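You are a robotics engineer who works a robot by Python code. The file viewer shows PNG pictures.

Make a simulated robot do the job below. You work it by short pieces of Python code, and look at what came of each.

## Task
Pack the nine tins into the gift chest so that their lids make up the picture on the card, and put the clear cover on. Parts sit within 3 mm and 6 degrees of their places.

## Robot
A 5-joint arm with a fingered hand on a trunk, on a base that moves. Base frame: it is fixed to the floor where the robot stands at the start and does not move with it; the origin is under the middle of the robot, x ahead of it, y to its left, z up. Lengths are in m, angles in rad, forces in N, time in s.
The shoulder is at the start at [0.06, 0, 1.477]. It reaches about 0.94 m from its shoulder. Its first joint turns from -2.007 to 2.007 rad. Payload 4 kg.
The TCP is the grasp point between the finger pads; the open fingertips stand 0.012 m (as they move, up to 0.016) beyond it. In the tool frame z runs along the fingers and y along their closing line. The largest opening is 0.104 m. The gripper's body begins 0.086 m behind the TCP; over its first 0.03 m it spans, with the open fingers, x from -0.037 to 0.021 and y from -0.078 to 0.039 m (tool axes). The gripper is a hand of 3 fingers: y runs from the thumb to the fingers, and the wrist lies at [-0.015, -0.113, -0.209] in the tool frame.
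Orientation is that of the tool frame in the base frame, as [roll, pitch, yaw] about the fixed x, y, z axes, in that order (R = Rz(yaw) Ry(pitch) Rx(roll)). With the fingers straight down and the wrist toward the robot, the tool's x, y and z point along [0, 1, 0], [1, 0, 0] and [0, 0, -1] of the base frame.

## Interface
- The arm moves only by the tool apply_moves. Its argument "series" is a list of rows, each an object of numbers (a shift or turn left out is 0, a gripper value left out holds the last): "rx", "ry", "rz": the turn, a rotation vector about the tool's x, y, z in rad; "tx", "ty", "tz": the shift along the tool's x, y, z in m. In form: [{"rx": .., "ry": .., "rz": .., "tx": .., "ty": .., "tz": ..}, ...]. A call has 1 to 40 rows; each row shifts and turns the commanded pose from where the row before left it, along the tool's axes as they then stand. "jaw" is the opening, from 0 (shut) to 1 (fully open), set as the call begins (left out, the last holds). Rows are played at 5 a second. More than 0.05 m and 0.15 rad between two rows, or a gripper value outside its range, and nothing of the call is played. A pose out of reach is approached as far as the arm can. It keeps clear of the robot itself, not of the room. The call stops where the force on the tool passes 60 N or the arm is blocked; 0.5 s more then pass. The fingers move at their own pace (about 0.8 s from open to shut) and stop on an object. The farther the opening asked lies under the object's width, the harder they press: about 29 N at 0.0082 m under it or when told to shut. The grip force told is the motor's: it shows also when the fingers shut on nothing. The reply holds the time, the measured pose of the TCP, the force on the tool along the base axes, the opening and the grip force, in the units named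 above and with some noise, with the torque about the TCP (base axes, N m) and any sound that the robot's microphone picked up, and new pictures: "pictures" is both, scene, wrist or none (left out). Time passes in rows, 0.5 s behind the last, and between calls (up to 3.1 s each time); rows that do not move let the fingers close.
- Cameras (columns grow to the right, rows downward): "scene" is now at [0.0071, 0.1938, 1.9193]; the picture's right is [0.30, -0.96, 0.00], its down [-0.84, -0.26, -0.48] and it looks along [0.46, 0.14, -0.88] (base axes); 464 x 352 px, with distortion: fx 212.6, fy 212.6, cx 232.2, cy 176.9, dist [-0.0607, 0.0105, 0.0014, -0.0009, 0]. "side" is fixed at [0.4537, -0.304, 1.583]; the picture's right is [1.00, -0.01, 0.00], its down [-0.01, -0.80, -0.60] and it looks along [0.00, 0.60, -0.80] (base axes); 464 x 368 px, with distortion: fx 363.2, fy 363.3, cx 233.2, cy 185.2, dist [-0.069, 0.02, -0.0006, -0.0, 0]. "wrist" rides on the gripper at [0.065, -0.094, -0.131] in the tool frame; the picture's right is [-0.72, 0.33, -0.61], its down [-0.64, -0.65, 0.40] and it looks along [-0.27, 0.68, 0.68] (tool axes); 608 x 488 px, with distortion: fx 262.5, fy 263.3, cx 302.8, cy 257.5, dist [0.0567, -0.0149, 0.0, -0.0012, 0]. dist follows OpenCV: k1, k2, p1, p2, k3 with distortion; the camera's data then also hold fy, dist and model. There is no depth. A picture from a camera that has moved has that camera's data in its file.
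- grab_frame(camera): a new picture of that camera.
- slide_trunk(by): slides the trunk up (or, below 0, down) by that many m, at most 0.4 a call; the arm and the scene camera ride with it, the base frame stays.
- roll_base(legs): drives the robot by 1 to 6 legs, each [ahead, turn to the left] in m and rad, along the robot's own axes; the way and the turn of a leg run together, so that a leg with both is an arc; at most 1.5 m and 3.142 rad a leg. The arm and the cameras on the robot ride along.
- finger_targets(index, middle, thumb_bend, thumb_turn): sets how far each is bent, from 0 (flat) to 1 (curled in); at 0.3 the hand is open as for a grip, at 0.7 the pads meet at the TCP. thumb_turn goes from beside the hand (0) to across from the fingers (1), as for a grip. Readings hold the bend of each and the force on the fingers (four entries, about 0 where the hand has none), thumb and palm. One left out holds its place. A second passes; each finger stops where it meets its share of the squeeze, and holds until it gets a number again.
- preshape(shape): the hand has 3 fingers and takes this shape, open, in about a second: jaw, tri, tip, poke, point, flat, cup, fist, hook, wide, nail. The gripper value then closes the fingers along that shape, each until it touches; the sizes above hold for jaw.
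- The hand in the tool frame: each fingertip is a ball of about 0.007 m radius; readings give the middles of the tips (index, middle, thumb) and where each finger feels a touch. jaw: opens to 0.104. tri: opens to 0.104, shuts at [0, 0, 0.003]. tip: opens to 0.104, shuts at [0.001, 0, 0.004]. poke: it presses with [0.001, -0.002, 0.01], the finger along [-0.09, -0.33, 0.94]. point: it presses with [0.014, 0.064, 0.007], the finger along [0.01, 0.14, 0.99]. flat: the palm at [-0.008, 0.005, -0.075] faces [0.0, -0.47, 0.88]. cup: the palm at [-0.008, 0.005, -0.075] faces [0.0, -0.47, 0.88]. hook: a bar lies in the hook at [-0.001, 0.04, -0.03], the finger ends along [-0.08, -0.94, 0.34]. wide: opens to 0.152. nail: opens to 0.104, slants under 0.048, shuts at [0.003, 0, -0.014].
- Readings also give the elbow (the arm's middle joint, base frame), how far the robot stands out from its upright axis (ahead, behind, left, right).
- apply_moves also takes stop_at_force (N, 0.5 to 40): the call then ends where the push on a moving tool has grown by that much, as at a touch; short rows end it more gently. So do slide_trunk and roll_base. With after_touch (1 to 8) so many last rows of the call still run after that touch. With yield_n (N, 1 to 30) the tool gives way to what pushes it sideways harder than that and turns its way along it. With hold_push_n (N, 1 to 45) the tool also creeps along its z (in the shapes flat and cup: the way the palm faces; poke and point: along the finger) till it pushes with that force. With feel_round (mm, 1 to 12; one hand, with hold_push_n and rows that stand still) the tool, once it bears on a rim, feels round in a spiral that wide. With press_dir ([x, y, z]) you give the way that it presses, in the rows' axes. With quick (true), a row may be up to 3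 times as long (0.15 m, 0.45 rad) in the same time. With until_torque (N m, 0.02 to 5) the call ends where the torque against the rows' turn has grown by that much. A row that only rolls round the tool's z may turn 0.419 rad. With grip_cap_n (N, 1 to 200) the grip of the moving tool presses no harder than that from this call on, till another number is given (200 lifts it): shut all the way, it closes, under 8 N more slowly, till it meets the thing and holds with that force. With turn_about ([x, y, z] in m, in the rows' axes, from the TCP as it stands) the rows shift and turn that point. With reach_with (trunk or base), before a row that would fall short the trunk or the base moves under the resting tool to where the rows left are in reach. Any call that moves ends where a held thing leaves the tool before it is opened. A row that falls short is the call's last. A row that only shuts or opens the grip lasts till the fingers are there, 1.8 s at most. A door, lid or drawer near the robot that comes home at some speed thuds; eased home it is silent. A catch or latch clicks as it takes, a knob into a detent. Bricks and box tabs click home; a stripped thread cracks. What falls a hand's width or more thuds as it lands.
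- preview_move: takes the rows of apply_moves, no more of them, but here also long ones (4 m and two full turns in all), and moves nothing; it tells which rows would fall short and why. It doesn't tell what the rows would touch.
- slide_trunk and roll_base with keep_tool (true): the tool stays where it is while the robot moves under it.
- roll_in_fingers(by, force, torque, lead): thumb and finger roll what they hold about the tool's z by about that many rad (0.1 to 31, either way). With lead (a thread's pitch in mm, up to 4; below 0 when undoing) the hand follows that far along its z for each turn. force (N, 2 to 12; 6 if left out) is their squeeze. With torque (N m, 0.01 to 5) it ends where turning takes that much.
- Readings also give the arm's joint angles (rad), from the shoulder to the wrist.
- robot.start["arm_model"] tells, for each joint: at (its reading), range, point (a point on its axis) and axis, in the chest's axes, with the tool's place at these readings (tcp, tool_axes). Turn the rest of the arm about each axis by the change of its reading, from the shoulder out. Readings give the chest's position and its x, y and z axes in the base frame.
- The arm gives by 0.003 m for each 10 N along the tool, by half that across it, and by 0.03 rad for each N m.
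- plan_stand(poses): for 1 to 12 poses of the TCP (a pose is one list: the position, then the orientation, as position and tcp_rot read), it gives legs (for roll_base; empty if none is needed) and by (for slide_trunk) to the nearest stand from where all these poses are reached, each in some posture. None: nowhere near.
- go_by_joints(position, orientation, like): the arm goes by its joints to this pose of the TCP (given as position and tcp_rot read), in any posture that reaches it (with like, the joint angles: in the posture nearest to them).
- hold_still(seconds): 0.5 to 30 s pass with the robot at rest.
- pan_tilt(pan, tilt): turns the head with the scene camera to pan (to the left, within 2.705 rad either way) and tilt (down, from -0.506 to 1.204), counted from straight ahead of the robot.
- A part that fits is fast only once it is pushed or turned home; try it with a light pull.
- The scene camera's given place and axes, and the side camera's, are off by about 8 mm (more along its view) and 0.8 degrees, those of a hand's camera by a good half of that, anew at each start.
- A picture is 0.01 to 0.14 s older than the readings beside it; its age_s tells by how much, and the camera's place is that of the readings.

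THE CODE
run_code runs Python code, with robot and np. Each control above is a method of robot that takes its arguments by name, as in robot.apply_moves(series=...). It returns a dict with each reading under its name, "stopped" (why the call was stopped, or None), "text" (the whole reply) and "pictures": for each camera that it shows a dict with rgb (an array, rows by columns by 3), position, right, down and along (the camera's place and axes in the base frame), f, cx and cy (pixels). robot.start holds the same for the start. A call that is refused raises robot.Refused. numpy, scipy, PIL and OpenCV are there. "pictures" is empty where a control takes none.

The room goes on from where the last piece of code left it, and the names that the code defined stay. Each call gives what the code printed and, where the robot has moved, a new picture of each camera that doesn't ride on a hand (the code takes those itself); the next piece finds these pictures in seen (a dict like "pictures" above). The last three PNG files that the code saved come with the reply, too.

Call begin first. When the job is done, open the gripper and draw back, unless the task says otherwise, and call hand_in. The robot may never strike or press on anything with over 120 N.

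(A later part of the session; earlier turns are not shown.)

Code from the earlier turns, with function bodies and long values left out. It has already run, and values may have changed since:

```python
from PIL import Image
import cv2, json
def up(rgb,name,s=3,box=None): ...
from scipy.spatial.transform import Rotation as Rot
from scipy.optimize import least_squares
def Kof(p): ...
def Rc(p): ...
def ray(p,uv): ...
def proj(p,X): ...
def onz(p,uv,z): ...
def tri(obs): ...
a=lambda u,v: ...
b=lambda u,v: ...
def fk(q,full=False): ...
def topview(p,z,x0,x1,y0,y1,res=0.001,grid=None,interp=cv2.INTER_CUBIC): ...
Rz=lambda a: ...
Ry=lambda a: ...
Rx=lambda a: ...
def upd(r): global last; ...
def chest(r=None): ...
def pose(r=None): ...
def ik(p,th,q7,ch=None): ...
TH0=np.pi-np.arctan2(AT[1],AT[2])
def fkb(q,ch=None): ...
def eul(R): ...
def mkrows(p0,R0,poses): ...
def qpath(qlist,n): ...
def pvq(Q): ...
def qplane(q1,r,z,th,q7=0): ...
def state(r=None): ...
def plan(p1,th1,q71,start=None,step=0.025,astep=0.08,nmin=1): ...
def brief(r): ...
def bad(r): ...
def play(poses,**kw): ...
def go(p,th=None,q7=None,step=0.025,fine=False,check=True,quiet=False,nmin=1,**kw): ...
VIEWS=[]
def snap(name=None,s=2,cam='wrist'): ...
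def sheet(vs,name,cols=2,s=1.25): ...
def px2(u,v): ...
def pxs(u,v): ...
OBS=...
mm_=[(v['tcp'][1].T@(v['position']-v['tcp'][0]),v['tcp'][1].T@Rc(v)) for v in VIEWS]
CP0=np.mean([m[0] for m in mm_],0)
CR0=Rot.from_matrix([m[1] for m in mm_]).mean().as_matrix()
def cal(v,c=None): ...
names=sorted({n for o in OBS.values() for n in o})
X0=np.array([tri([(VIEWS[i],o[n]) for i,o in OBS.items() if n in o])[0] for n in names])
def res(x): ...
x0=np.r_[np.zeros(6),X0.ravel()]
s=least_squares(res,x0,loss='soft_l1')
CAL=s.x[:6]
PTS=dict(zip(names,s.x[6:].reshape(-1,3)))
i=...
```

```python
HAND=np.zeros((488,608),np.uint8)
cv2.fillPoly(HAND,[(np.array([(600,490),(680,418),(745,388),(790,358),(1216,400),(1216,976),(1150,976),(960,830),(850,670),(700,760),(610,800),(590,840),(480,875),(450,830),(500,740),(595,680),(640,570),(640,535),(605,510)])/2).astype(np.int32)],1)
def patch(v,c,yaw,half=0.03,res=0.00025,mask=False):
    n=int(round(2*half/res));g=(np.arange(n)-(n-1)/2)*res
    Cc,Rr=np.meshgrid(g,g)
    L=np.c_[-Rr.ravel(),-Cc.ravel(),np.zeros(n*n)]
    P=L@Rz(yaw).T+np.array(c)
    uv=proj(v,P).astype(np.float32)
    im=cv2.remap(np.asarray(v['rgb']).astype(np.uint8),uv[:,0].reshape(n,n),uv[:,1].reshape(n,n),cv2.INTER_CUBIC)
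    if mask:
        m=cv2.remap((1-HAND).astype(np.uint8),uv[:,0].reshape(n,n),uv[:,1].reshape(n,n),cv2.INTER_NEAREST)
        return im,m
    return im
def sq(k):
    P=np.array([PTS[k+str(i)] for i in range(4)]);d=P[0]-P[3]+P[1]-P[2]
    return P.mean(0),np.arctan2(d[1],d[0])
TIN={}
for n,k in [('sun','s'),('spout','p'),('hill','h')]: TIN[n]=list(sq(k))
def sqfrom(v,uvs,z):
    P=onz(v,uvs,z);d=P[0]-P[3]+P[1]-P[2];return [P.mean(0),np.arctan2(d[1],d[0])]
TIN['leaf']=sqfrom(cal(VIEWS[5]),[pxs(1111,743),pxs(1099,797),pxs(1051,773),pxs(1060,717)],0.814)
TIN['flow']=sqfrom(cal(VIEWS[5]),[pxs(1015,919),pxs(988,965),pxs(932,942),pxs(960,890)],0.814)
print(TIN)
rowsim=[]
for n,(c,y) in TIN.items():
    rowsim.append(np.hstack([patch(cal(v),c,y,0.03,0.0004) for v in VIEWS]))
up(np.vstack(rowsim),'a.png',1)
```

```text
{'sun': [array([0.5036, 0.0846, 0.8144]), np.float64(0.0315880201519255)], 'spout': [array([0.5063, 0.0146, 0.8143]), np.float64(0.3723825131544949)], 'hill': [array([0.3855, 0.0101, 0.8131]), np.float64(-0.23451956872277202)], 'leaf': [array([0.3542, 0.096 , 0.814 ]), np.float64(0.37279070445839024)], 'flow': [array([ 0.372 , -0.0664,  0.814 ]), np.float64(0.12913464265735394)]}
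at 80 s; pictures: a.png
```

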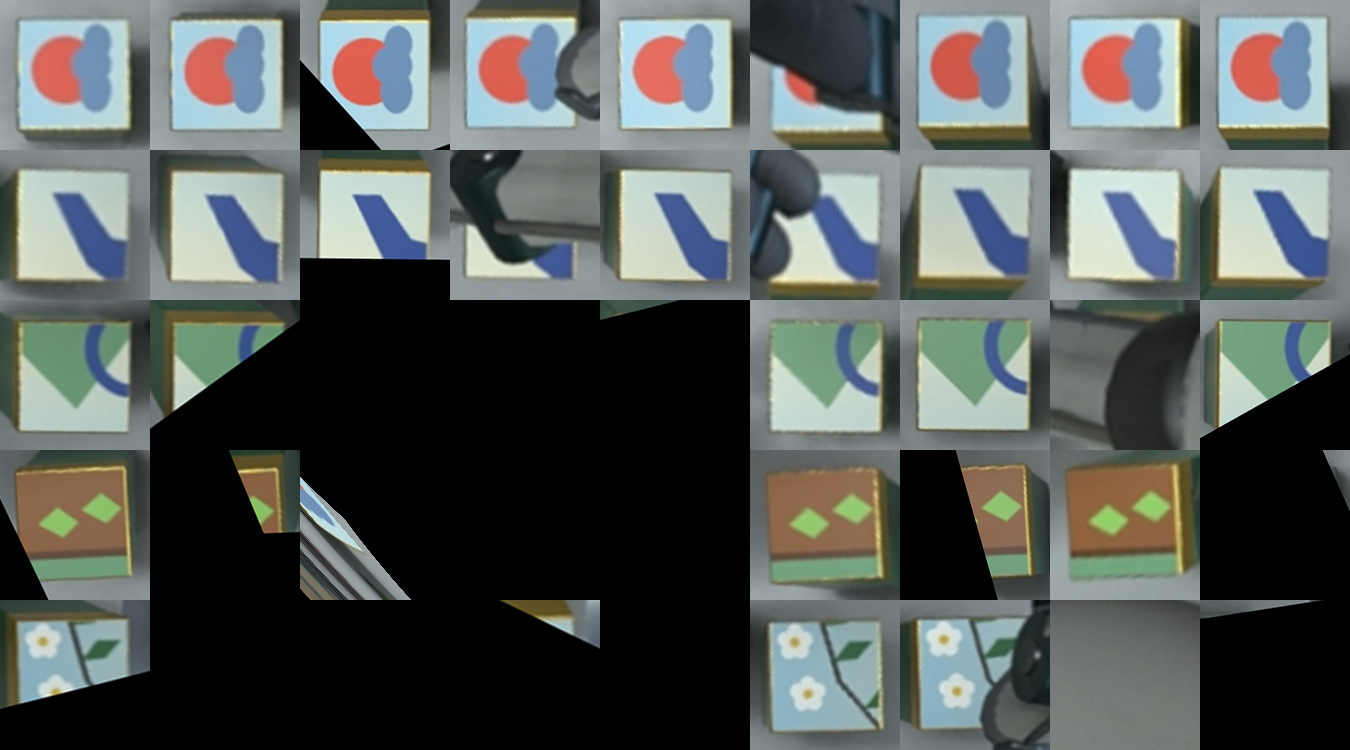

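```python
from scipy.ndimage import map_coordinates, gaussian_filter
def sample(v,uv):
    im=v.setdefault('f32',np.asarray(v['rgb']).astype(np.float32))
    return np.stack([map_coordinates(im[...,c],[uv[:,1],uv[:,0]],order=1,mode='nearest') for c in range(3)],-1)
def valid(v,uv,hand=None):
    hand=HAND if hand is None else hand
    h,w=np.asarray(v['rgb']).shape[:2]
    ok=(uv[:,0]>3)&(uv[:,0]<w-4)&(uv[:,1]>3)&(uv[:,1]<h-4)
    if w==608:
        ii=np.clip(np.round(np.nan_to_num(uv)).astype(int),0,[607,487]);ok&=hand[ii[:,1],ii[:,0]]==0
    return ok
g_=np.linspace(-0.0185,0.0185,56);GL=np.array([(a_,b_,0) for a_ in g_ for b_ in g_])
def matchlid(v,T,c,y,dof=2,hand=None):
    m=valid(v,proj(v,GL@Rz(y).T+c),hand)
    if m.mean()<0.4: return None
    def f(d):
        I=sample(v,proj(v,GL[m]@Rz(y+(d[2]*0.05 if dof==3 else 0)).T+c+np.array([d[0],d[1],0])*0.001))
        out=[]
        for k in range(3):
            A=np.c_[T[m,k],np.ones(m.sum())];co=np.linalg.lstsq(A,I[:,k],rcond=None)[0];out.append(I[:,k]-A@co)
        return np.concatenate(out)
    s=least_squares(lambda d:f(d-10),np.full(dof,10.),diff_step=0.01,loss='soft_l1',f_scale=8)
    return s.x-10,m.mean(),np.sqrt(np.mean(s.fun**2))
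def edgeobs(v,A,B,rng=3.0,n=12,sign=0,hand=None,minstr=3,chan=None):
    """observed image point of the edge at the segment's middle, and its normal"""
    s_=np.linspace(0,1,n)[:,None];P=A+(B-A)*s_;uv=proj(v,P)
    c=(P-np.array(v['position']))@Rc(v)
    if (c[:,2]<0.03).any() or (np.hypot(c[:,0],c[:,1])>1.7*c[:,2]).any() or not valid(v,uv,hand).all(): return None
    t=uv[-1]-uv[0];t/=np.linalg.norm(t);nn=np.array([-t[1],t[0]])
    o=np.arange(-rng-1,rng+1.01,0.25)
    pr=sample(v,(uv[None]+o[:,None,None]*nn).reshape(-1,2)).reshape(len(o),n,3).mean(1)
    gr=(pr[4:]-pr[:-4]);oo=o[2:-2]
    g=np.linalg.norm(gr,axis=1) if sign==0 else sign*gr@(np.ones(3)/1.732 if chan is None else np.array(chan))
    k=int(np.argmax(g))
    if k<2 or k>len(g)-3 or g[k]<minstr: return None
    lo=max(0,k-4);hi=min(len(g),k+5);wt=np.maximum(g[lo:hi]-0.6*g[k],0)
    d=(wt*oo[lo:hi]).sum()/wt.sum()
    return proj(v,(A+B)/2)[0]+d*nn,nn,g[k]
REF={'sun':1,'spout':1,'hill':6,'leaf':5,'flow':5}
TEM={n:sample(cal(VIEWS[REF[n]]),proj(cal(VIEWS[REF[n]]),GL@Rz(TIN[n][1]).T+TIN[n][0])) for n in TIN}
LO=[]
for n,(c,y) in TIN.items():
    for i,v in enumerate(VIEWS):
        vv=cal(v);cc=(c-vv['position'])@Rc(vv)
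        if np.hypot(cc[0],cc[1])>1.5*cc[2]: continue
        m=matchlid(vv,TEM[n],c,y)
        if m and m[1]>0.55:
            print(n,i,m[0],round(m[1],2),round(m[2],1))
            if m[2]<14: LO.append((n,i,proj(vv,c+np.r_[m[0],0]*0.001)[0]))
cC,yC=sq('c');print(cC,yC)
Image.fromarray(np.hstack([patch(cal(VIEWS[i]),cC,yC,0.11,0.00033) for i in (2,3)])).save('a.png')
```

```text
sun 0 [0.4616 1.1844] 1.0 3.1
sun 1 [0. 0.] 1.0 0.0
sun 2 [-0.1908  0.7995] 0.93 4.8
sun 3 [0.6658 2.2795] 0.86 3.2
sun 4 [0.5106 0.4654] 1.0 2.4
sun 6 [1.8935 1.549 ] 1.0 3.6
sun 7 [0.8342 1.0718] 1.0 5.1
sun 8 [1.429  1.4666] 1.0 2.7
spout 0 [0.3588 1.3719] 1.0 3.9
spout 1 [0. 0.] 1.0 0.0
spout 2 [-0.1652  1.1998] 0.8 5.9
spout 4 [0.4874 0.623 ] 1.0 3.9
spout 6 [1.8761 1.4801] 1.0 5.7
spout 7 [0.6196 1.5022] 1.0 6.5
spout 8 [1.3248 1.3878] 1.0 4.6
hill 0 [-1.0581 -0.1431] 1.0 3.2
hill 5 [-0.9497 -0.5521] 1.0 4.3
hill 6 [0. 0.] 1.0 0.0
hill 8 [-0.6492 -0.2055] 0.68 2.1
leaf 0 [0.1177 0.4448] 0.98 2.9
leaf 5 [0. 0.] 1.0 0.0
leaf 7 [0.9333 0.781 ] 0.99 2.4
flow 0 [0.2756 0.8185] 0.59 4.1
flow 5 [0. 0.] 1.0 0.0
flow 6 [1.1007 0.5339] 0.66 5.8
[0.7006 0.1219 0.7891] 0.15485877837832798
at 80 s; pictures: a.png
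```

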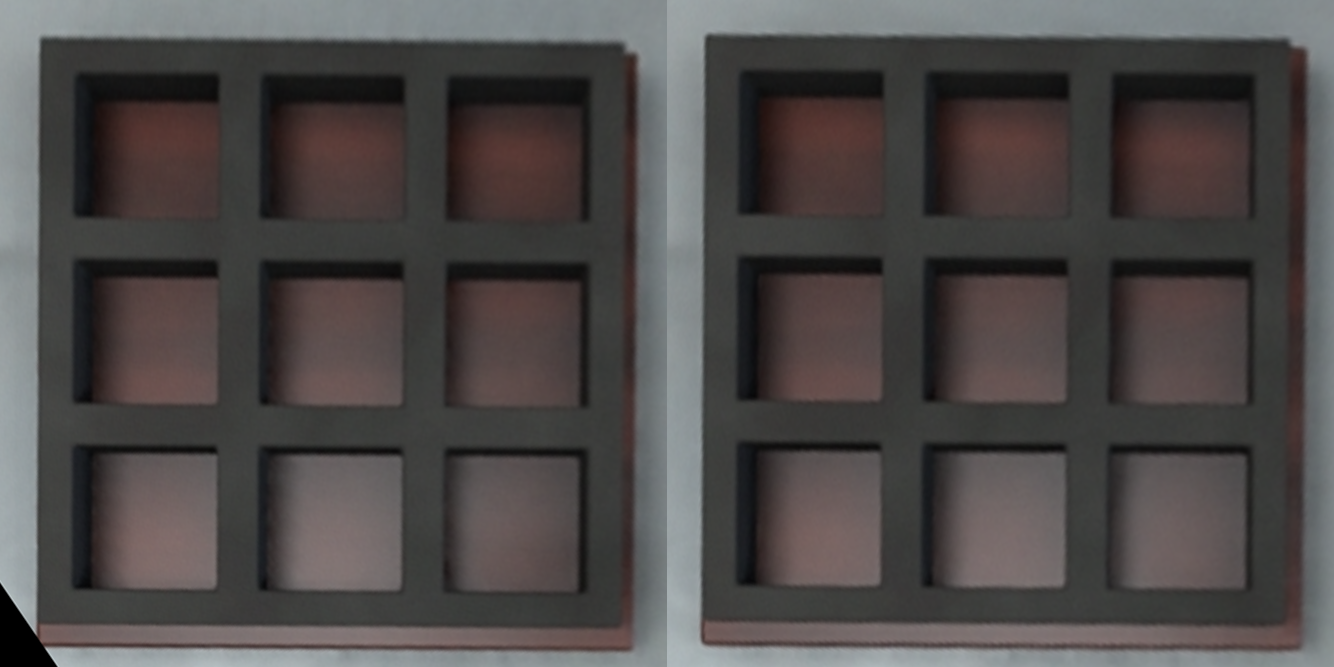

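```python
def chest_segs(ch):
    cx,cy,z,yaw,H,P,w=ch;R=Rz(yaw);c=np.array([cx,cy,z]);S=[]
    for k in range(4):
        Rk=R@Rz(k*np.pi/2)
        for i in(-1,0,1):
            for j in(-1,0,1):
                S.append((c+Rk@[i*P+w/2,j*P-0.012,0],c+Rk@[i*P+w/2,j*P+0.012,0],Rk[:,0],'p'))
        for j in(-1,0,1):
            S.append((c+Rk@[H,j*P-0.02,0],c+Rk@[H,j*P+0.02,0],Rk[:,0],'o'))
    return S
def chest_obs(v,ch,rng=2.5,hand=None,skip=None):
    out=[]
    for k,(A,B,nrm,kind) in enumerate(chest_segs(ch)):
        M=(A+B)/2;dv=M-v['position'];side=dv@nrm/abs(dv[2])   # >0: edge lies on the far side
        if skip and skip(M,kind,nrm): continue
        uv=proj(v,[A,B,M,M+nrm*0.002]);t=uv[1]-uv[0];nn=np.array([-t[1],t[0]]);sg=np.sign(nn@(uv[3]-uv[2]))
        if kind=='p':
            if side>0.3: e=edgeobs(v,A,B,rng,sign=sg,hand=hand)
            elif side<-0.05: e=edgeobs(v,A,B,rng,sign=-sg,chan=[1,0,0],hand=hand,minstr=5)
            else: e=None
        else:
            e=edgeobs(v,A,B,rng,sign=sg,hand=hand,minstr=15) if side>0.62 else None
        if e: out.append((k,e[0],e[1]))
    return out
CH=np.array([cC[0],cC[1],cC[2],yC,0.0962,0.0613,0.0473])
tn=list(TIN)
def camfor(v,c,mode):
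    if mode=='cam': return cal(v,c)
    o=dict(v);p,R=v['tcp'];o['position']=p+R@CP0;o['right'],o['down'],o['along']=(R@CR0).T
    return cal(o,c)
def resid(x,mode):
    c=x[:6];ch=x[6:13];zt=x[13];txy=x[14:24].reshape(-1,2);out=[]
    vs=[camfor(v,c,mode) for v in VIEWS[:9]]
    Ms=np.array([(A+B)/2 for A,B,_,_ in chest_segs(ch)])
    for i,ob in enumerate(CO):
        if ob:
            uv=proj(vs[i],Ms[[o[0] for o in ob]]);out.append(((uv-np.array([o[1] for o in ob]))*np.array([o[2] for o in ob])).sum(1))
    for n,i,uv in LO: out.append(2*(proj(vs[i],np.r_[txy[tn.index(n)],zt])[0]-uv))
    return np.concatenate(out+[c[:3]/0.005*0.3,c[3:]/0.01*0.3])
x=np.r_[CAL,CH,0.814,np.array([TIN[n][0][:2] for n in tn]).ravel()]
for it in range(3):
    CO=[chest_obs(cal(v,x[:6]),x[6:13]) for v in VIEWS[:9]]
    for mode in('tcp','cam'):
        s=least_squares(resid,x,args=(mode,),loss='soft_l1',f_scale=0.4,x_scale=0.001)
        print(mode,[len(o) for o in CO],'rms',np.sqrt(np.mean(s.fun**2)).round(3),np.median(abs(s.fun)).round(3),s.x[:14])
    x=s.x
print(np.sqrt(np.diag(np.linalg.inv(s.jac.T@s.jac)))[:14]*0.3)
print(x[14:].reshape(-1,2))
```

```text
tcp [18, 23, 20, 26, 15, 0, 8, 8, 16] rms 0.462 0.197 [ 0.0012  0.003   0.005   0.0028 -0.0009  0.0016  0.7006  0.123   0.7938  0.1492  0.0965  0.0613  0.0473  0.818 ]
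cam [18, 23, 20, 26, 15, 0, 8, 8, 16] rms 0.527 0.276 [ 0.0024  0.0025  0.0078  0.0001 -0.0062  0.0001  0.7004  0.1225  0.7923  0.1498  0.096   0.061   0.0471  0.8176]
tcp [18, 23, 20, 23, 15, 0, 13, 9, 16] rms 0.485 0.228 [ 0.0011  0.003   0.0049  0.0027 -0.0004  0.0016  0.7005  0.1229  0.7942  0.1488  0.0965  0.0613  0.0472  0.8181]
cam [18, 23, 20, 23, 15, 0, 13, 9, 16] rms 0.563 0.273 [ 0.0024  0.0025  0.0078  0.0001 -0.006   0.0001  0.7002  0.1224  0.7927  0.1497  0.0957  0.061   0.0469  0.8176]
tcp [18, 23, 20, 23, 15, 0, 13, 9, 16] rms 0.485 0.224 [ 0.0011  0.0029  0.0049  0.0027 -0.0004  0.0016  0.7005  0.1229  0.7942  0.1488  0.0965  0.0613  0.0472  0.8181]
cam [18, 23, 20, 23, 15, 0, 13, 9, 16] rms 0.562 0.278 [ 0.0024  0.0025  0.0078  0.0001 -0.006   0.0001  0.7002  0.1224  0.7927  0.1496  0.0957  0.061   0.047   0.8176]
[0.0003 0.0003 0.0004 0.0007 0.0008 0.0006 0.0001 0.0002 0.0003 0.001  0.0002 0.0001 0.0001 0.0003]
[[ 0.5038  0.0853]
 [ 0.5064  0.0157]
 [ 0.3843  0.0098]
 [ 0.3542  0.0958]
 [ 0.3721 -0.0659]]
at 80 s; pictures: none, as the robot has not moved
```

```python
def camfor(v,c,mode):
    wt={'cam':1.0,'tcp':0.0}.get(mode,mode)
    o=dict(v);p,R=v['tcp']
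    Ra=R@CR0;pa=p+R@CP0
    o['position']=pa*(1-wt)+wt*np.array(v['position'])
    Rb=Ra@Rot.from_rotvec(wt*Rot.from_matrix(Ra.T@Rc(v)).as_rotvec()).as_matrix()
    o['right'],o['down'],o['along']=Rb.T
    return cal(o,c)
for mode in(0.0,0.3,0.5,0.7,1.0):
    s=least_squares(resid,x,args=(mode,),loss='soft_l1',f_scale=0.4,x_scale=0.001)
    print(mode,'rms',np.sqrt(np.mean(s.fun**2)).round(3),np.median(abs(s.fun)).round(3),s.x[:14])
for v in VIEWS:
    pf,Rf,_=fkb(v['q']);p,R=v['tcp'];Rk=Rc(v)@CR0.T;pk=v['position']-Rk@CP0
    print('tcp-fk',(p-pf)*1000,'cam-fk',(pk-pf)*1000,Rot.from_matrix(R@Rf.T).as_rotvec()*1000,Rot.from_matrix(Rk@Rf.T).as_rotvec()*1000)
```

```text
0.0 rms 0.485 0.224 [ 0.0011  0.0029  0.0049  0.0027 -0.0004  0.0016  0.7005  0.1229  0.7942  0.1488  0.0965  0.0613  0.0472  0.8181]
0.3 rms 0.375 0.172 [ 0.0015  0.0028  0.0058  0.002  -0.002   0.001   0.7005  0.1228  0.7936  0.1491  0.0963  0.0612  0.0472  0.8179]
0.5 rms 0.365 0.184 [ 0.0017  0.0027  0.0063  0.0015 -0.0032  0.0003  0.7004  0.1228  0.7933  0.1497  0.0962  0.0611  0.0471  0.8178]
0.7 rms 0.413 0.236 [ 0.002   0.0026  0.0069  0.001  -0.0044  0.0001  0.7003  0.1227  0.793   0.1498  0.096   0.0611  0.0471  0.8177]
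1.0 rms 0.56 0.273 [ 0.0024  0.0026  0.0078  0.0002 -0.006   0.0001  0.7002  0.1224  0.7927  0.1497  0.0957  0.061   0.047   0.8176]
tcp-fk [-0.3497  0.5569  0.0819] cam-fk [ 0.2583  0.3821 -0.1346] [-0.298  -1.6593 -0.5837] [-2.0663 -0.4073  0.8783]
tcp-fk [ 0.6497  0.5779 -0.7937] cam-fk [ 0.4284 -1.0237  0.9677] [-0.3605 -1.6585 -0.7391] [ 0.8206 -3.1901  1.9474]
tcp-fk [ 0.8344  0.1164 -0.0635] cam-fk [0.0101 0.2758 0.1555] [ 0.9736  1.3582 -0.7   ] [-0.5579  1.2969 -0.2582]
tcp-fk [ 0.04   -0.6711  1.1555] cam-fk [1.0461 0.2321 0.1021] [ 2.5282 -0.3964 -0.1389] [1.194  0.4074 0.4394]
tcp-fk [-0.0008  1.0842 -1.3529] cam-fk [-0.3024  0.0802 -0.7111] [-0.1565  1.1894  0.0057] [0.4698 0.5205 0.4072]
tcp-fk [-0.1477 -0.582  -0.0832] cam-fk [-0.0826 -0.479  -1.4094] [-0.0469  0.2308  1.0153] [-1.4961  1.8614  0.0964]
tcp-fk [ 0.059  -0.3311 -0.1029] cam-fk [ 0.6673 -0.1533  0.0377] [-0.9782 -0.5034  0.1036] [ 0.2335 -0.4529 -0.2728]
tcp-fk [ 0.2602 -0.0923  0.1533] cam-fk [ 0.185  -1.3993 -0.5744] [-1.3423  0.2748  0.3178] [ 0.3585  0.5536 -1.3964]
tcp-fk [ 1.0599 -0.5621  0.0827] cam-fk [-0.0854  0.1131  0.4226] [-1.0358  0.2028  0.2929] [ 0.9082 -1.579  -1.751 ]
at 80 s; pictures: none, as the robot has not moved
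```

```python
def blend(v):
    ch=v.get('chest') or (np.array([-0.0001,-0.0001,1.3277]),np.eye(3))
    pf,Rf,_=fkb(v['q'],ch);p,R=v['tcp'];Rk=Rc(v)@CR0.T;pk=v['position']-Rk@CP0
    Rm=Rot.from_matrix([Rf,R,Rk]).mean().as_matrix()
    return (pf+p+pk)/3,Rm
def camfor(v,c=None,mode=None):
    if 'best' not in v: v['best']=blend(v)
    o=dict(v);p,R=v['best'];o['position']=p+R@CP0;o['right'],o['down'],o['along']=(R@CR0).T
    return cal(o,c)
def snap(name=None,s=2):
    r=upd(robot.hold_still(seconds=0.5))
    p=dict(robot.grab_frame(camera='wrist')['pictures']['wrist']);p['tcp']=pose(r);p['q']=np.array(r['joint angles']);p['tips']=np.array(r['fingertips']);p['t']=r['time_s'];p['chest']=chest(r)
    VIEWS.append(p)
    if name: up(p['rgb'],name,s)
    return camfor(p)
s=least_squares(resid,x,args=(0,),loss='soft_l1',f_scale=0.4,x_scale=0.001)
print('rms',np.sqrt(np.mean(s.fun**2)).round(3),np.median(abs(s.fun)).round(3),s.x)
x=s.x;CAL=x[:6].copy();CH=x[6:13].copy();ZT=x[13]
for k,n in enumerate(tn): TIN[n][0]=np.r_[x[14+2*k:16+2*k],ZT]
V=[camfor(v) for v in VIEWS]
for n in 'TK': print(n,tri([(V[i],o[n]) for i,o in OBS.items() if n in o]))
for n,o in dict(covNRb={0:px2(139,371),1:px2(37,406),4:pxs(199,712),5:pxs(1246,782),3:pxs(811,560),7:pxs(881,594)},covFRb={0:px2(357,174),1:px2(304,139),2:pxs(77,114),4:pxs(396,747),8:pxs(149,708)},covFRt={0:px2(363,97),1:px2(289,43),2:pxs(40,41),4:pxs(429,719),8:pxs(156,647)},covNRt={0:px2(100,312),4:pxs(201,663),5:pxs(1286,766)},plNL={0:px2(300,338),1:px2(228,356),6:pxs(99,88),8:pxs(107,797)},tabNR={5:pxs(838,921),6:pxs(299,600)}).items():
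    print(n,tri([(V[i],uv) for i,uv in o.items()]))
def drawtin(im,v,c,y,s,W=0.044,H=0.05,col=(255,0,255)):
    for z in(0,-H):
        P=np.array([(1,1,0),(1,-1,0),(-1,-1,0),(-1,1,0)])*W/2@Rz(y).T+c+[0,0,z]
        cv2.polylines(im,[(((proj(v,P)+.5)*s-.5)*16).astype(np.int32)],True,col,1,cv2.LINE_AA,4)
def big(v,s=2): return cv2.resize(np.asarray(v['rgb']).astype(np.uint8),None,fx=s,fy=s,interpolation=cv2.INTER_CUBIC)
v=V[8];im=big(v,3)
for n,(c,y) in TIN.items():
    if n in('sun','spout','hill'): drawtin(im,v,c,y,3)
p,R=v['best']
for t in v['tips']:
    X=p+R@t;uv=(proj(v,X)[0]+.5)*3-.5;cv2.circle(im,tuple(int(a) for a in uv),int(0.007*262*3/((X-v['position'])@v['along'])),(0,255,0),1)
Image.fromarray(im[500:1400,150:1150]).save('a.png')
```

```text
rms 0.335 0.145 [ 0.0017  0.0024  0.0067  0.001  -0.0035  0.0012  0.7005  0.1228  0.7931  0.1486  0.0961  0.0611  0.0471  0.8176  0.5038  0.0861  0.5065  0.0163  0.384
  0.0105  0.3539  0.0969  0.3717 -0.0654]
T (array([ 0.8823, -0.0398,  0.7607]), [0.9386678881551983, 0.7973151618939798, 1.2158173448086689, 0.33434760926848117, 0.4352326666011781])
K (array([0.463 , 0.1865, 0.7639]), [0.4203711762885828, 1.213134487326768, 0.17748806355987198, 0.7893395677713698, 0.5079282411861612, 1.3565233935922192, 1.0339772500529478])
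covNRb (array([0.5105, 0.2449, 0.7642]), [0.6539760812672363, 0.7481615921350504, 1.5335595327708884, 1.5806442625687787, 0.25504987902823223, 1.2844146874499685])
covFRb (array([0.7066, 0.2739, 0.7641]), [0.39793479233819695, 0.2796475148171442, 1.1379977031658637, 1.8661732066829282, 1.8167764237347936])
covFRt (array([0.709 , 0.2772, 0.8216]), [0.42125345093697925, 0.5326430879906252, 0.6903066007366465, 1.5410914836230487, 1.1404509115293004])
covNRt (array([0.5102, 0.2465, 0.8241]), [0.8379946867575776, 0.8389749295727711, 0.8764016640602328])
plNL (array([0.5823, 0.2092, 0.7751]), [0.35328300191909157, 0.29907983692500756, 1.1888889508699967, 1.153270279874295])
tabNR (array([ 0.301 , -0.1162,  0.7904]), [4.192791315742542, 4.707551140783408])
at 80 s; pictures: a.png
```

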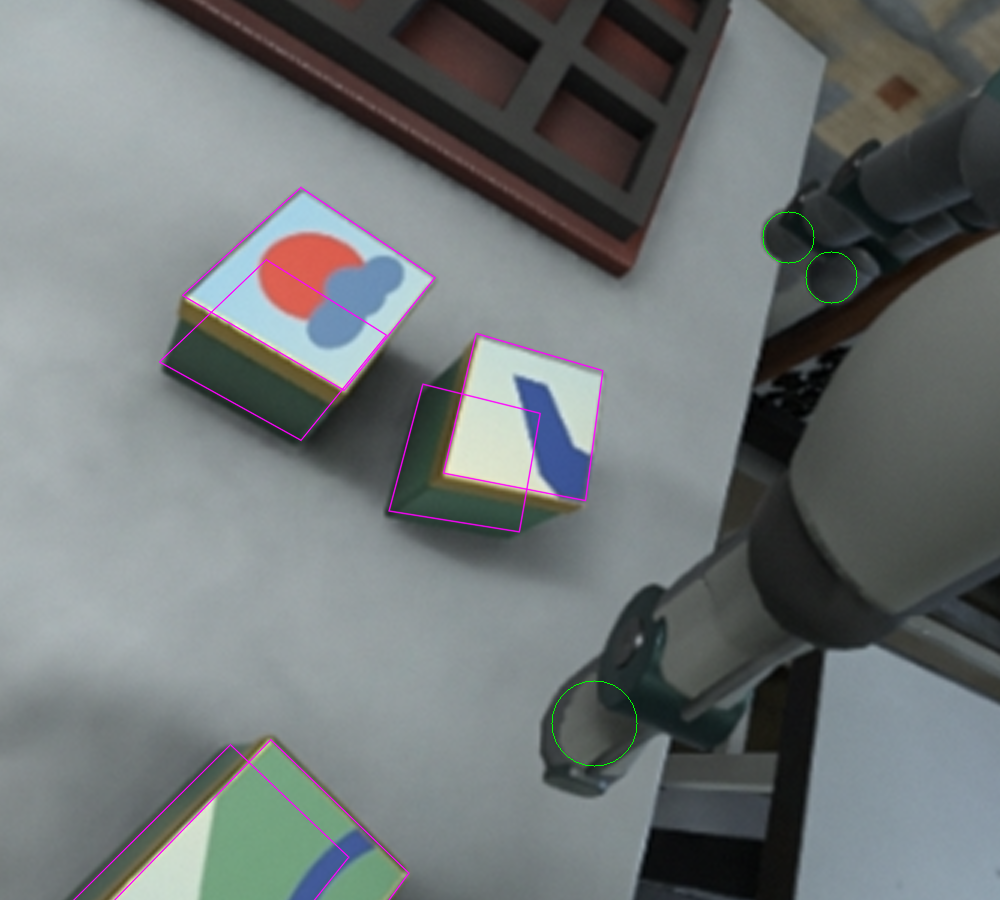

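```python
ZTAB=0.763
go([0.46,0.0,1.10],TH0+0.1,0)
go([0.40,0.20,1.12],TH0+0.1,0);va=snap()
go([0.58,0.24,1.10],TH0+0.45,0);vb=snap()
go([0.36,0.42,1.12],TH0+0.35,0);vc=snap()
go([0.26,0.42,1.10],TH0+0.1,0);vd=snap()
sheet([va,vb,vc,vd],'a.png',2,1.25)
```

```text
t=82 p=[0.4597 0.0003 1.1007] F=[0.7, -0.6, 0.4] w=0.1037 g=0.0
t=85 p=[0.3982 0.2005 1.1204] F=[0.5, -0.3, -0.4] w=0.1037 g=0.0
t=88 p=[0.5813 0.2402 1.0999] F=[0.2, -0.4, -0.2] w=0.1037 g=0.0
t=92 p=[0.3604 0.4195 1.1218] F=[-0.1, 0.4, 0.1] w=0.1037 g=0.1
t=94 p=[0.2596 0.4222 1.0996] F=[0.1, 0.0, -0.9] w=0.1037 g=0.1
at 94 s; pictures: scene, side, a.png
```

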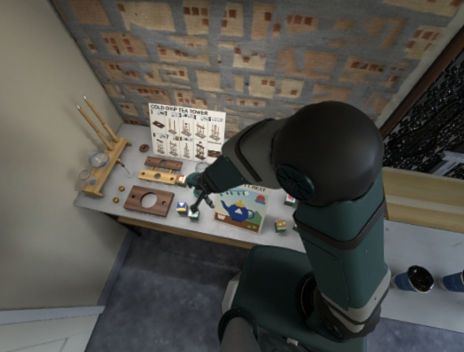

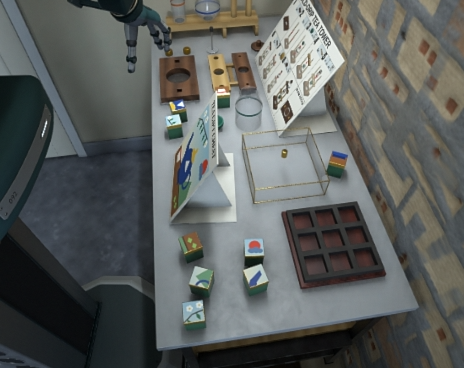

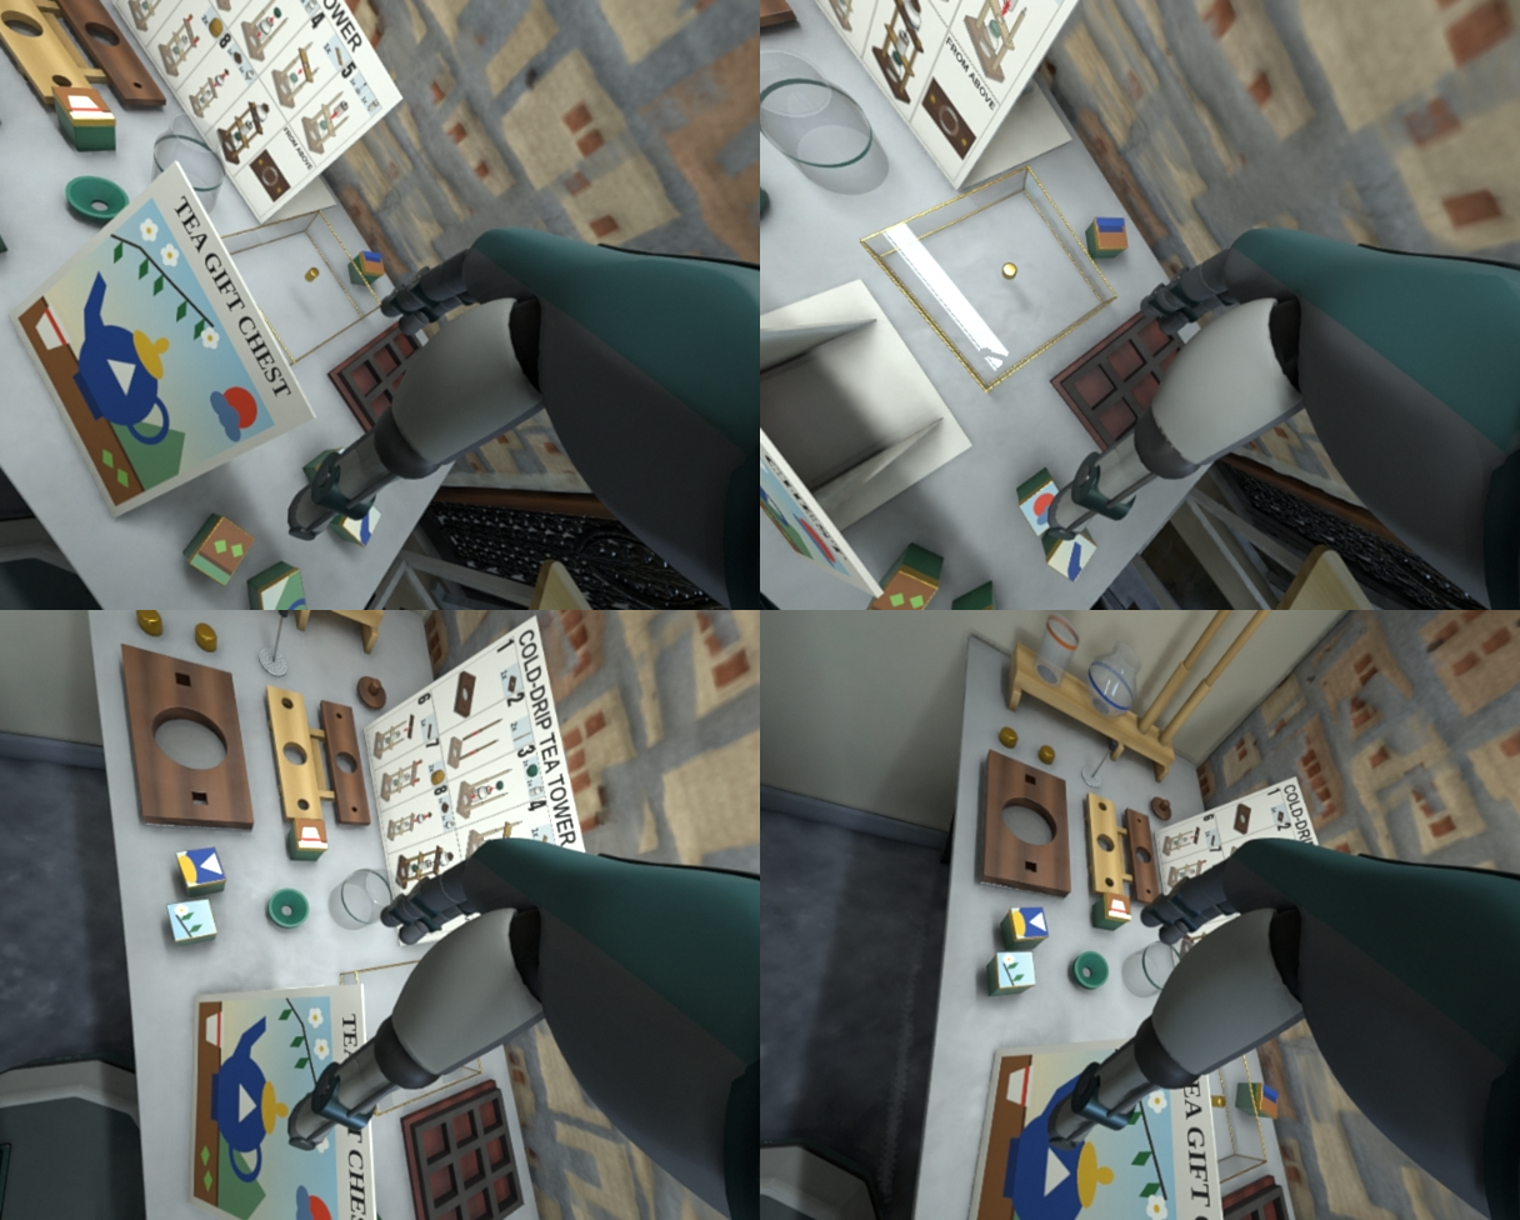

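```python
OB={}
for n,o in dict(cardTL=[(va,pxs(178,160)),(vc,pxs(362,985))],cardTR=[(va,pxs(316,416)),(vb,pxs(880,597))],cardBL=[(va,pxs(11,318)),(vc,pxs(196,995)),(vd,pxs(993,1047))],cardBR=[(va,pxs(114,518)),(vc,pxs(189,1211)),(V[5],pxs(1063,650))],
  bigBR=[(va,pxs(260,222)),(vb,pxs(958,189))],bigTL=[(vc,pxs(536,616)),(vd,pxs(1296,777))],bigBL=[(vc,pxs(364,727)),(vd,pxs(1153,833))],
  knob=[(va,pxs(314,272)),(vb,pxs(1010,269)),(V[5],pxs(1397,742))],funnel=[(va,pxs(96,198)),(vc,pxs(289,908)),(vd,pxs(1090,970))],
  covNL=[(vb,pxs(860,240)),(vc,pxs(340,975))],covFL=[(va,pxs(321,211)),(vb,pxs(1029,167))],
  top=[(vc,pxs(190,921)),(vd,pxs(1016,970))],mid=[(vc,pxs(199,867)),(vd,pxs(1029,922))],cup=[(va,pxs(85,105)),(vc,pxs(311,833)),(vd,pxs(1117,909))],bot=[(va,pxs(371,263)),(vb,pxs(1111,234))]).items():
    OB[n],e=tri(o);print(n,OB[n],np.round(e,1))
# card rectification
TL,TR,BL,BR=[OB['card'+k] for k in('TL','TR','BL','BR')]
print('card size',np.linalg.norm(TL-TR),np.linalg.norm(TL-BL))
cor=np.array([pxs(178,160),pxs(316,416),pxs(114,518),pxs(11,318)])
dn=ray(va,cor)@Rc(va);dn=dn[:,:2]/dn[:,2:]
Wc,Hc=690,780
Hm=cv2.getPerspectiveTransform(np.float32([[0,0],[Wc,0],[Wc,Hc],[0,Hc]]),np.float32(dn))
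uu,vv_=np.meshgrid(np.arange(Wc),np.arange(Hc));hh=np.c_[uu.ravel(),vv_.ravel(),np.ones(uu.size)]@Hm.T;hh/=hh[:,2:]
uv=proj(va,hh@Rc(va).T+va['position']).astype(np.float32)
CARD=cv2.remap(np.asarray(va['rgb']).astype(np.uint8),uv[:,0].reshape(Hc,Wc),uv[:,1].reshape(Hc,Wc),cv2.INTER_CUBIC)
Image.fromarray(CARD).save('a.png')
Image.fromarray(topview(vc,ZT,0.2,0.6,0.4,0.75,0.0004,0.05)).save('b.png')
Image.fromarray(topview(vb,ZT,0.45,0.85,0.2,0.6,0.0004,0.05)).save('c.png')
```

```text
cardTL [0.4127 0.4249 1.    ] [0.7 0.6]
cardTR [0.4232 0.1861 0.9996] [0.5 0.7]
cardBL [0.2785 0.4226 0.7487] [0.5 1.4 1.6]
cardBR [0.289  0.1763 0.7695] [2.8 1.9 1.6]
bigBR [0.5994 0.4974 0.7626] [0.9 1.3]
bigTL [0.6744 0.9208 1.0306] [0. 0.]
bigBL [0.5417 0.9205 0.754 ] [1.  0.7]
knob [0.596  0.3604 0.8444] [0.2 0.4 0.6]
funnel [0.3929 0.5443 0.7798] [0.9 0.6 0.1]
covNL [0.4743 0.4489 0.7941] [5.9 4.2]
covFL [0.6799 0.4706 0.8286] [0.1 0.1]
top [0.2697 0.5073 0.8278] [0.2 0.2]
mid [0.2755 0.5753 0.8268] [0.4 0.3]
cup [0.4195 0.6531 0.8111] [0.4 1.5 1.4]
bot [0.7523 0.3614 0.8094] [0.4 0.5]
card size 0.23906984667048836 0.2849836489883792
at 94 s; pictures: a.png, b.png, c.png
```

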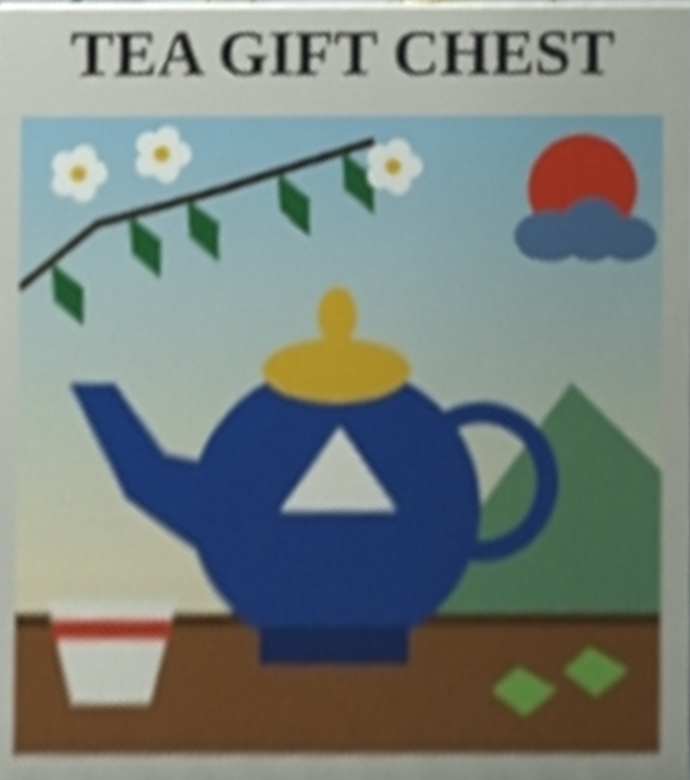

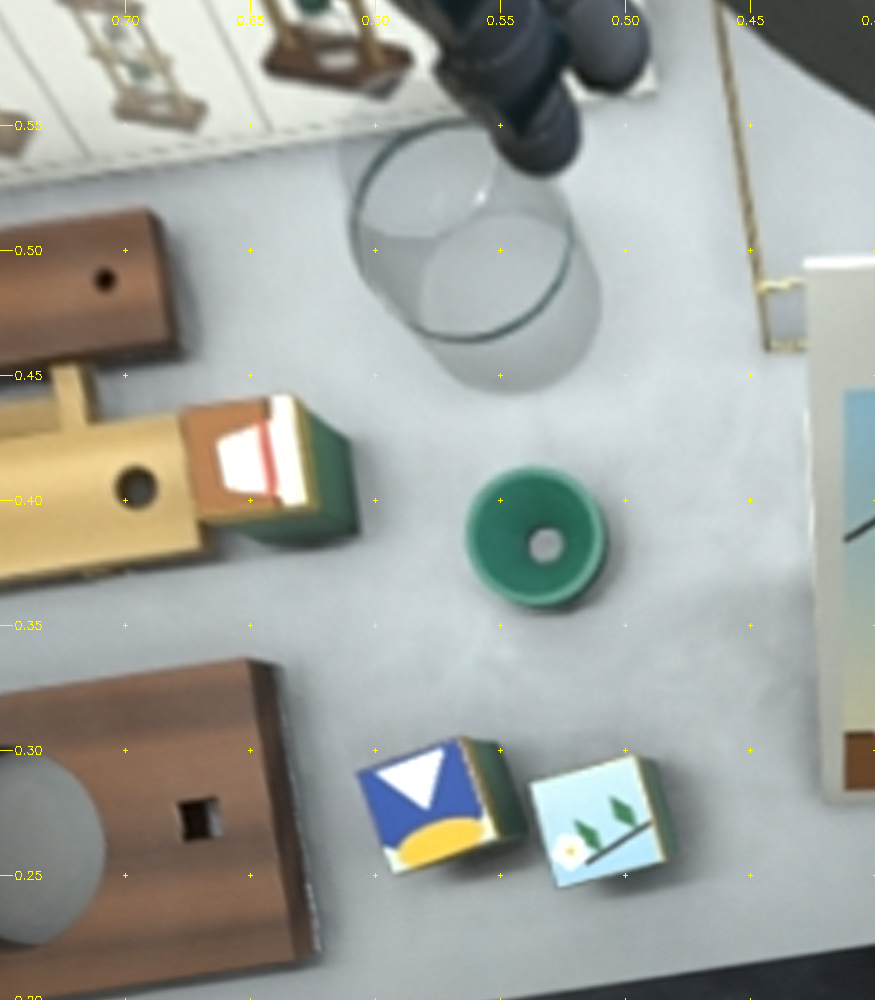

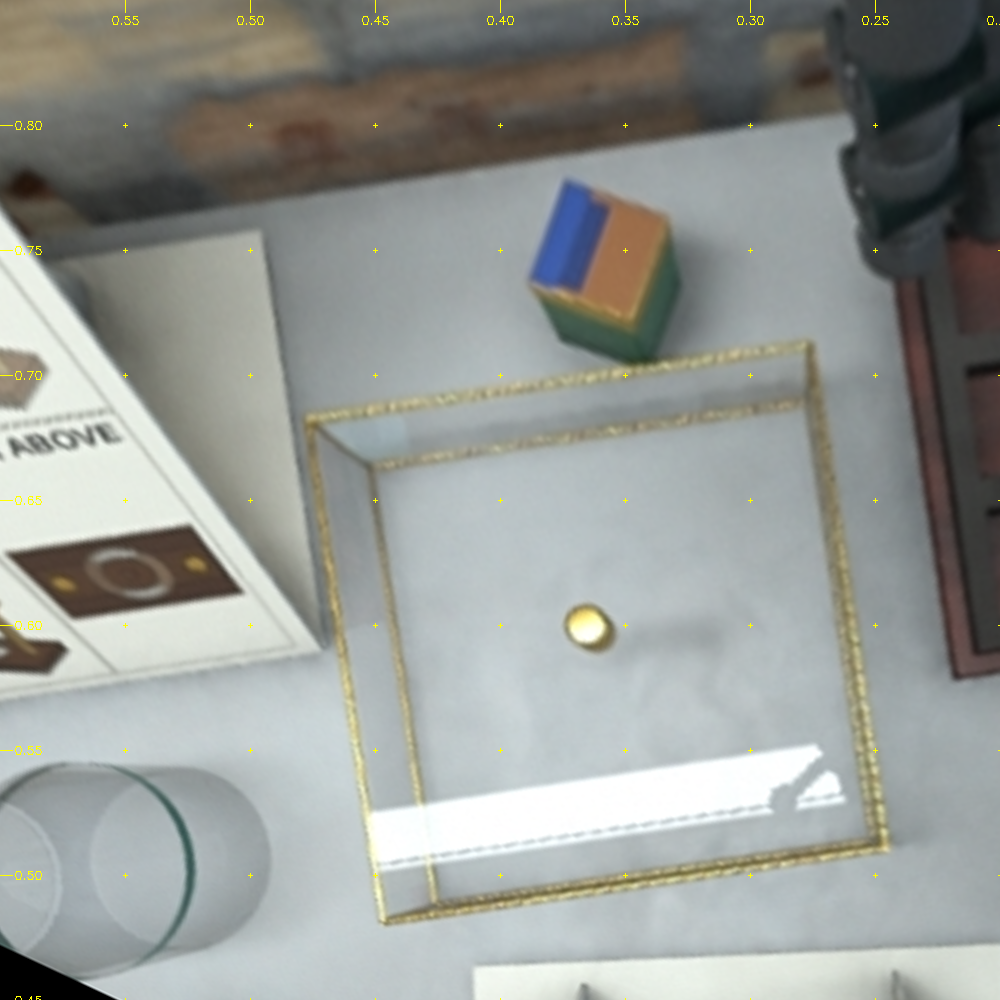

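```python
go([0.36,0.30,1.12],TH0+0.1,0,quiet=True)
go([0.46,0.02,1.10],TH0,0,quiet=True)
go([0.46,0.02,0.95],TH0,0)
def jaw(j,n=3,**kw):
    return upd(robot.apply_moves(series=[dict(jaw=float(j))]+[{} for _ in range(n-1)],**kw))
JV={}
for j in(0.8,0.65,0.55,0.42,0.3,0.15):
    try: r=jaw(j)
    except Exception as e:
        print('err',e); r=upd(robot.apply_moves(series=[{},{},{}],jaw=j))
    print(j,r['grip_width'],r['fingertips'],r['bend'])
    JV[j]=(snap(),robot.grab_frame(camera='side')['pictures']['side'])
sheet([JV[j][0] for j in(0.8,0.65,0.42,0.15)],'a.png')
up(np.hstack([JV[j][1]['rgb'][190:290,170:290] for j in(0.65,0.42)]),'b.png',6)
```

```text
t=101 p=[0.4602 0.0186 0.9499] F=[-0.4, 0.2, 0.3] w=0.1037 g=0.0
err a row must be an object with the names that the interface gives
0.8 0.0826 [[0.0061, 0.0485, 0.0034], [-0.011, 0.0485, 0.0036], [0.0004, -0.048, 0.0032]] [0.38, 0.38, 0.39, 0.98]
err a row must be an object with the names that the interface gives
0.65 0.0669 [[0.0056, 0.0407, 0.0041], [-0.0109, 0.0414, 0.0038], [-0.0002, -0.0413, 0.0022]] [0.44, 0.44, 0.45, 0.99]
err a row must be an object with the names that the interface gives
0.55 0.057 [[0.0058, 0.0365, 0.0042], [-0.0118, 0.0361, 0.0038], [0.0002, -0.0363, 0.0033]] [0.48, 0.48, 0.48, 1.0]
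err a row must be an object with the names that the interface gives
0.42 0.0439 [[0.0049, 0.0292, 0.0039], [-0.0111, 0.0288, 0.0046], [0.0003, -0.0285, 0.0034]] [0.53, 0.53, 0.52, 1.0]
err a row must be an object with the names that the interface gives
0.3 0.0309 [[0.0063, 0.0222, 0.0033], [-0.0115, 0.0218, 0.0036], [0.0005, -0.0238, 0.0036]] [0.58, 0.58, 0.58, 1.0]
err a row must be an object with the names that the interface gives
0.15 0.0127 [[0.0069, 0.0143, 0.0043], [-0.0107, 0.0135, 0.0036], [-0.0002, -0.0149, 0.004]] [0.65, 0.64, 0.65, 1.0]
at 113 s; pictures: scene, side, a.png, b.png
```

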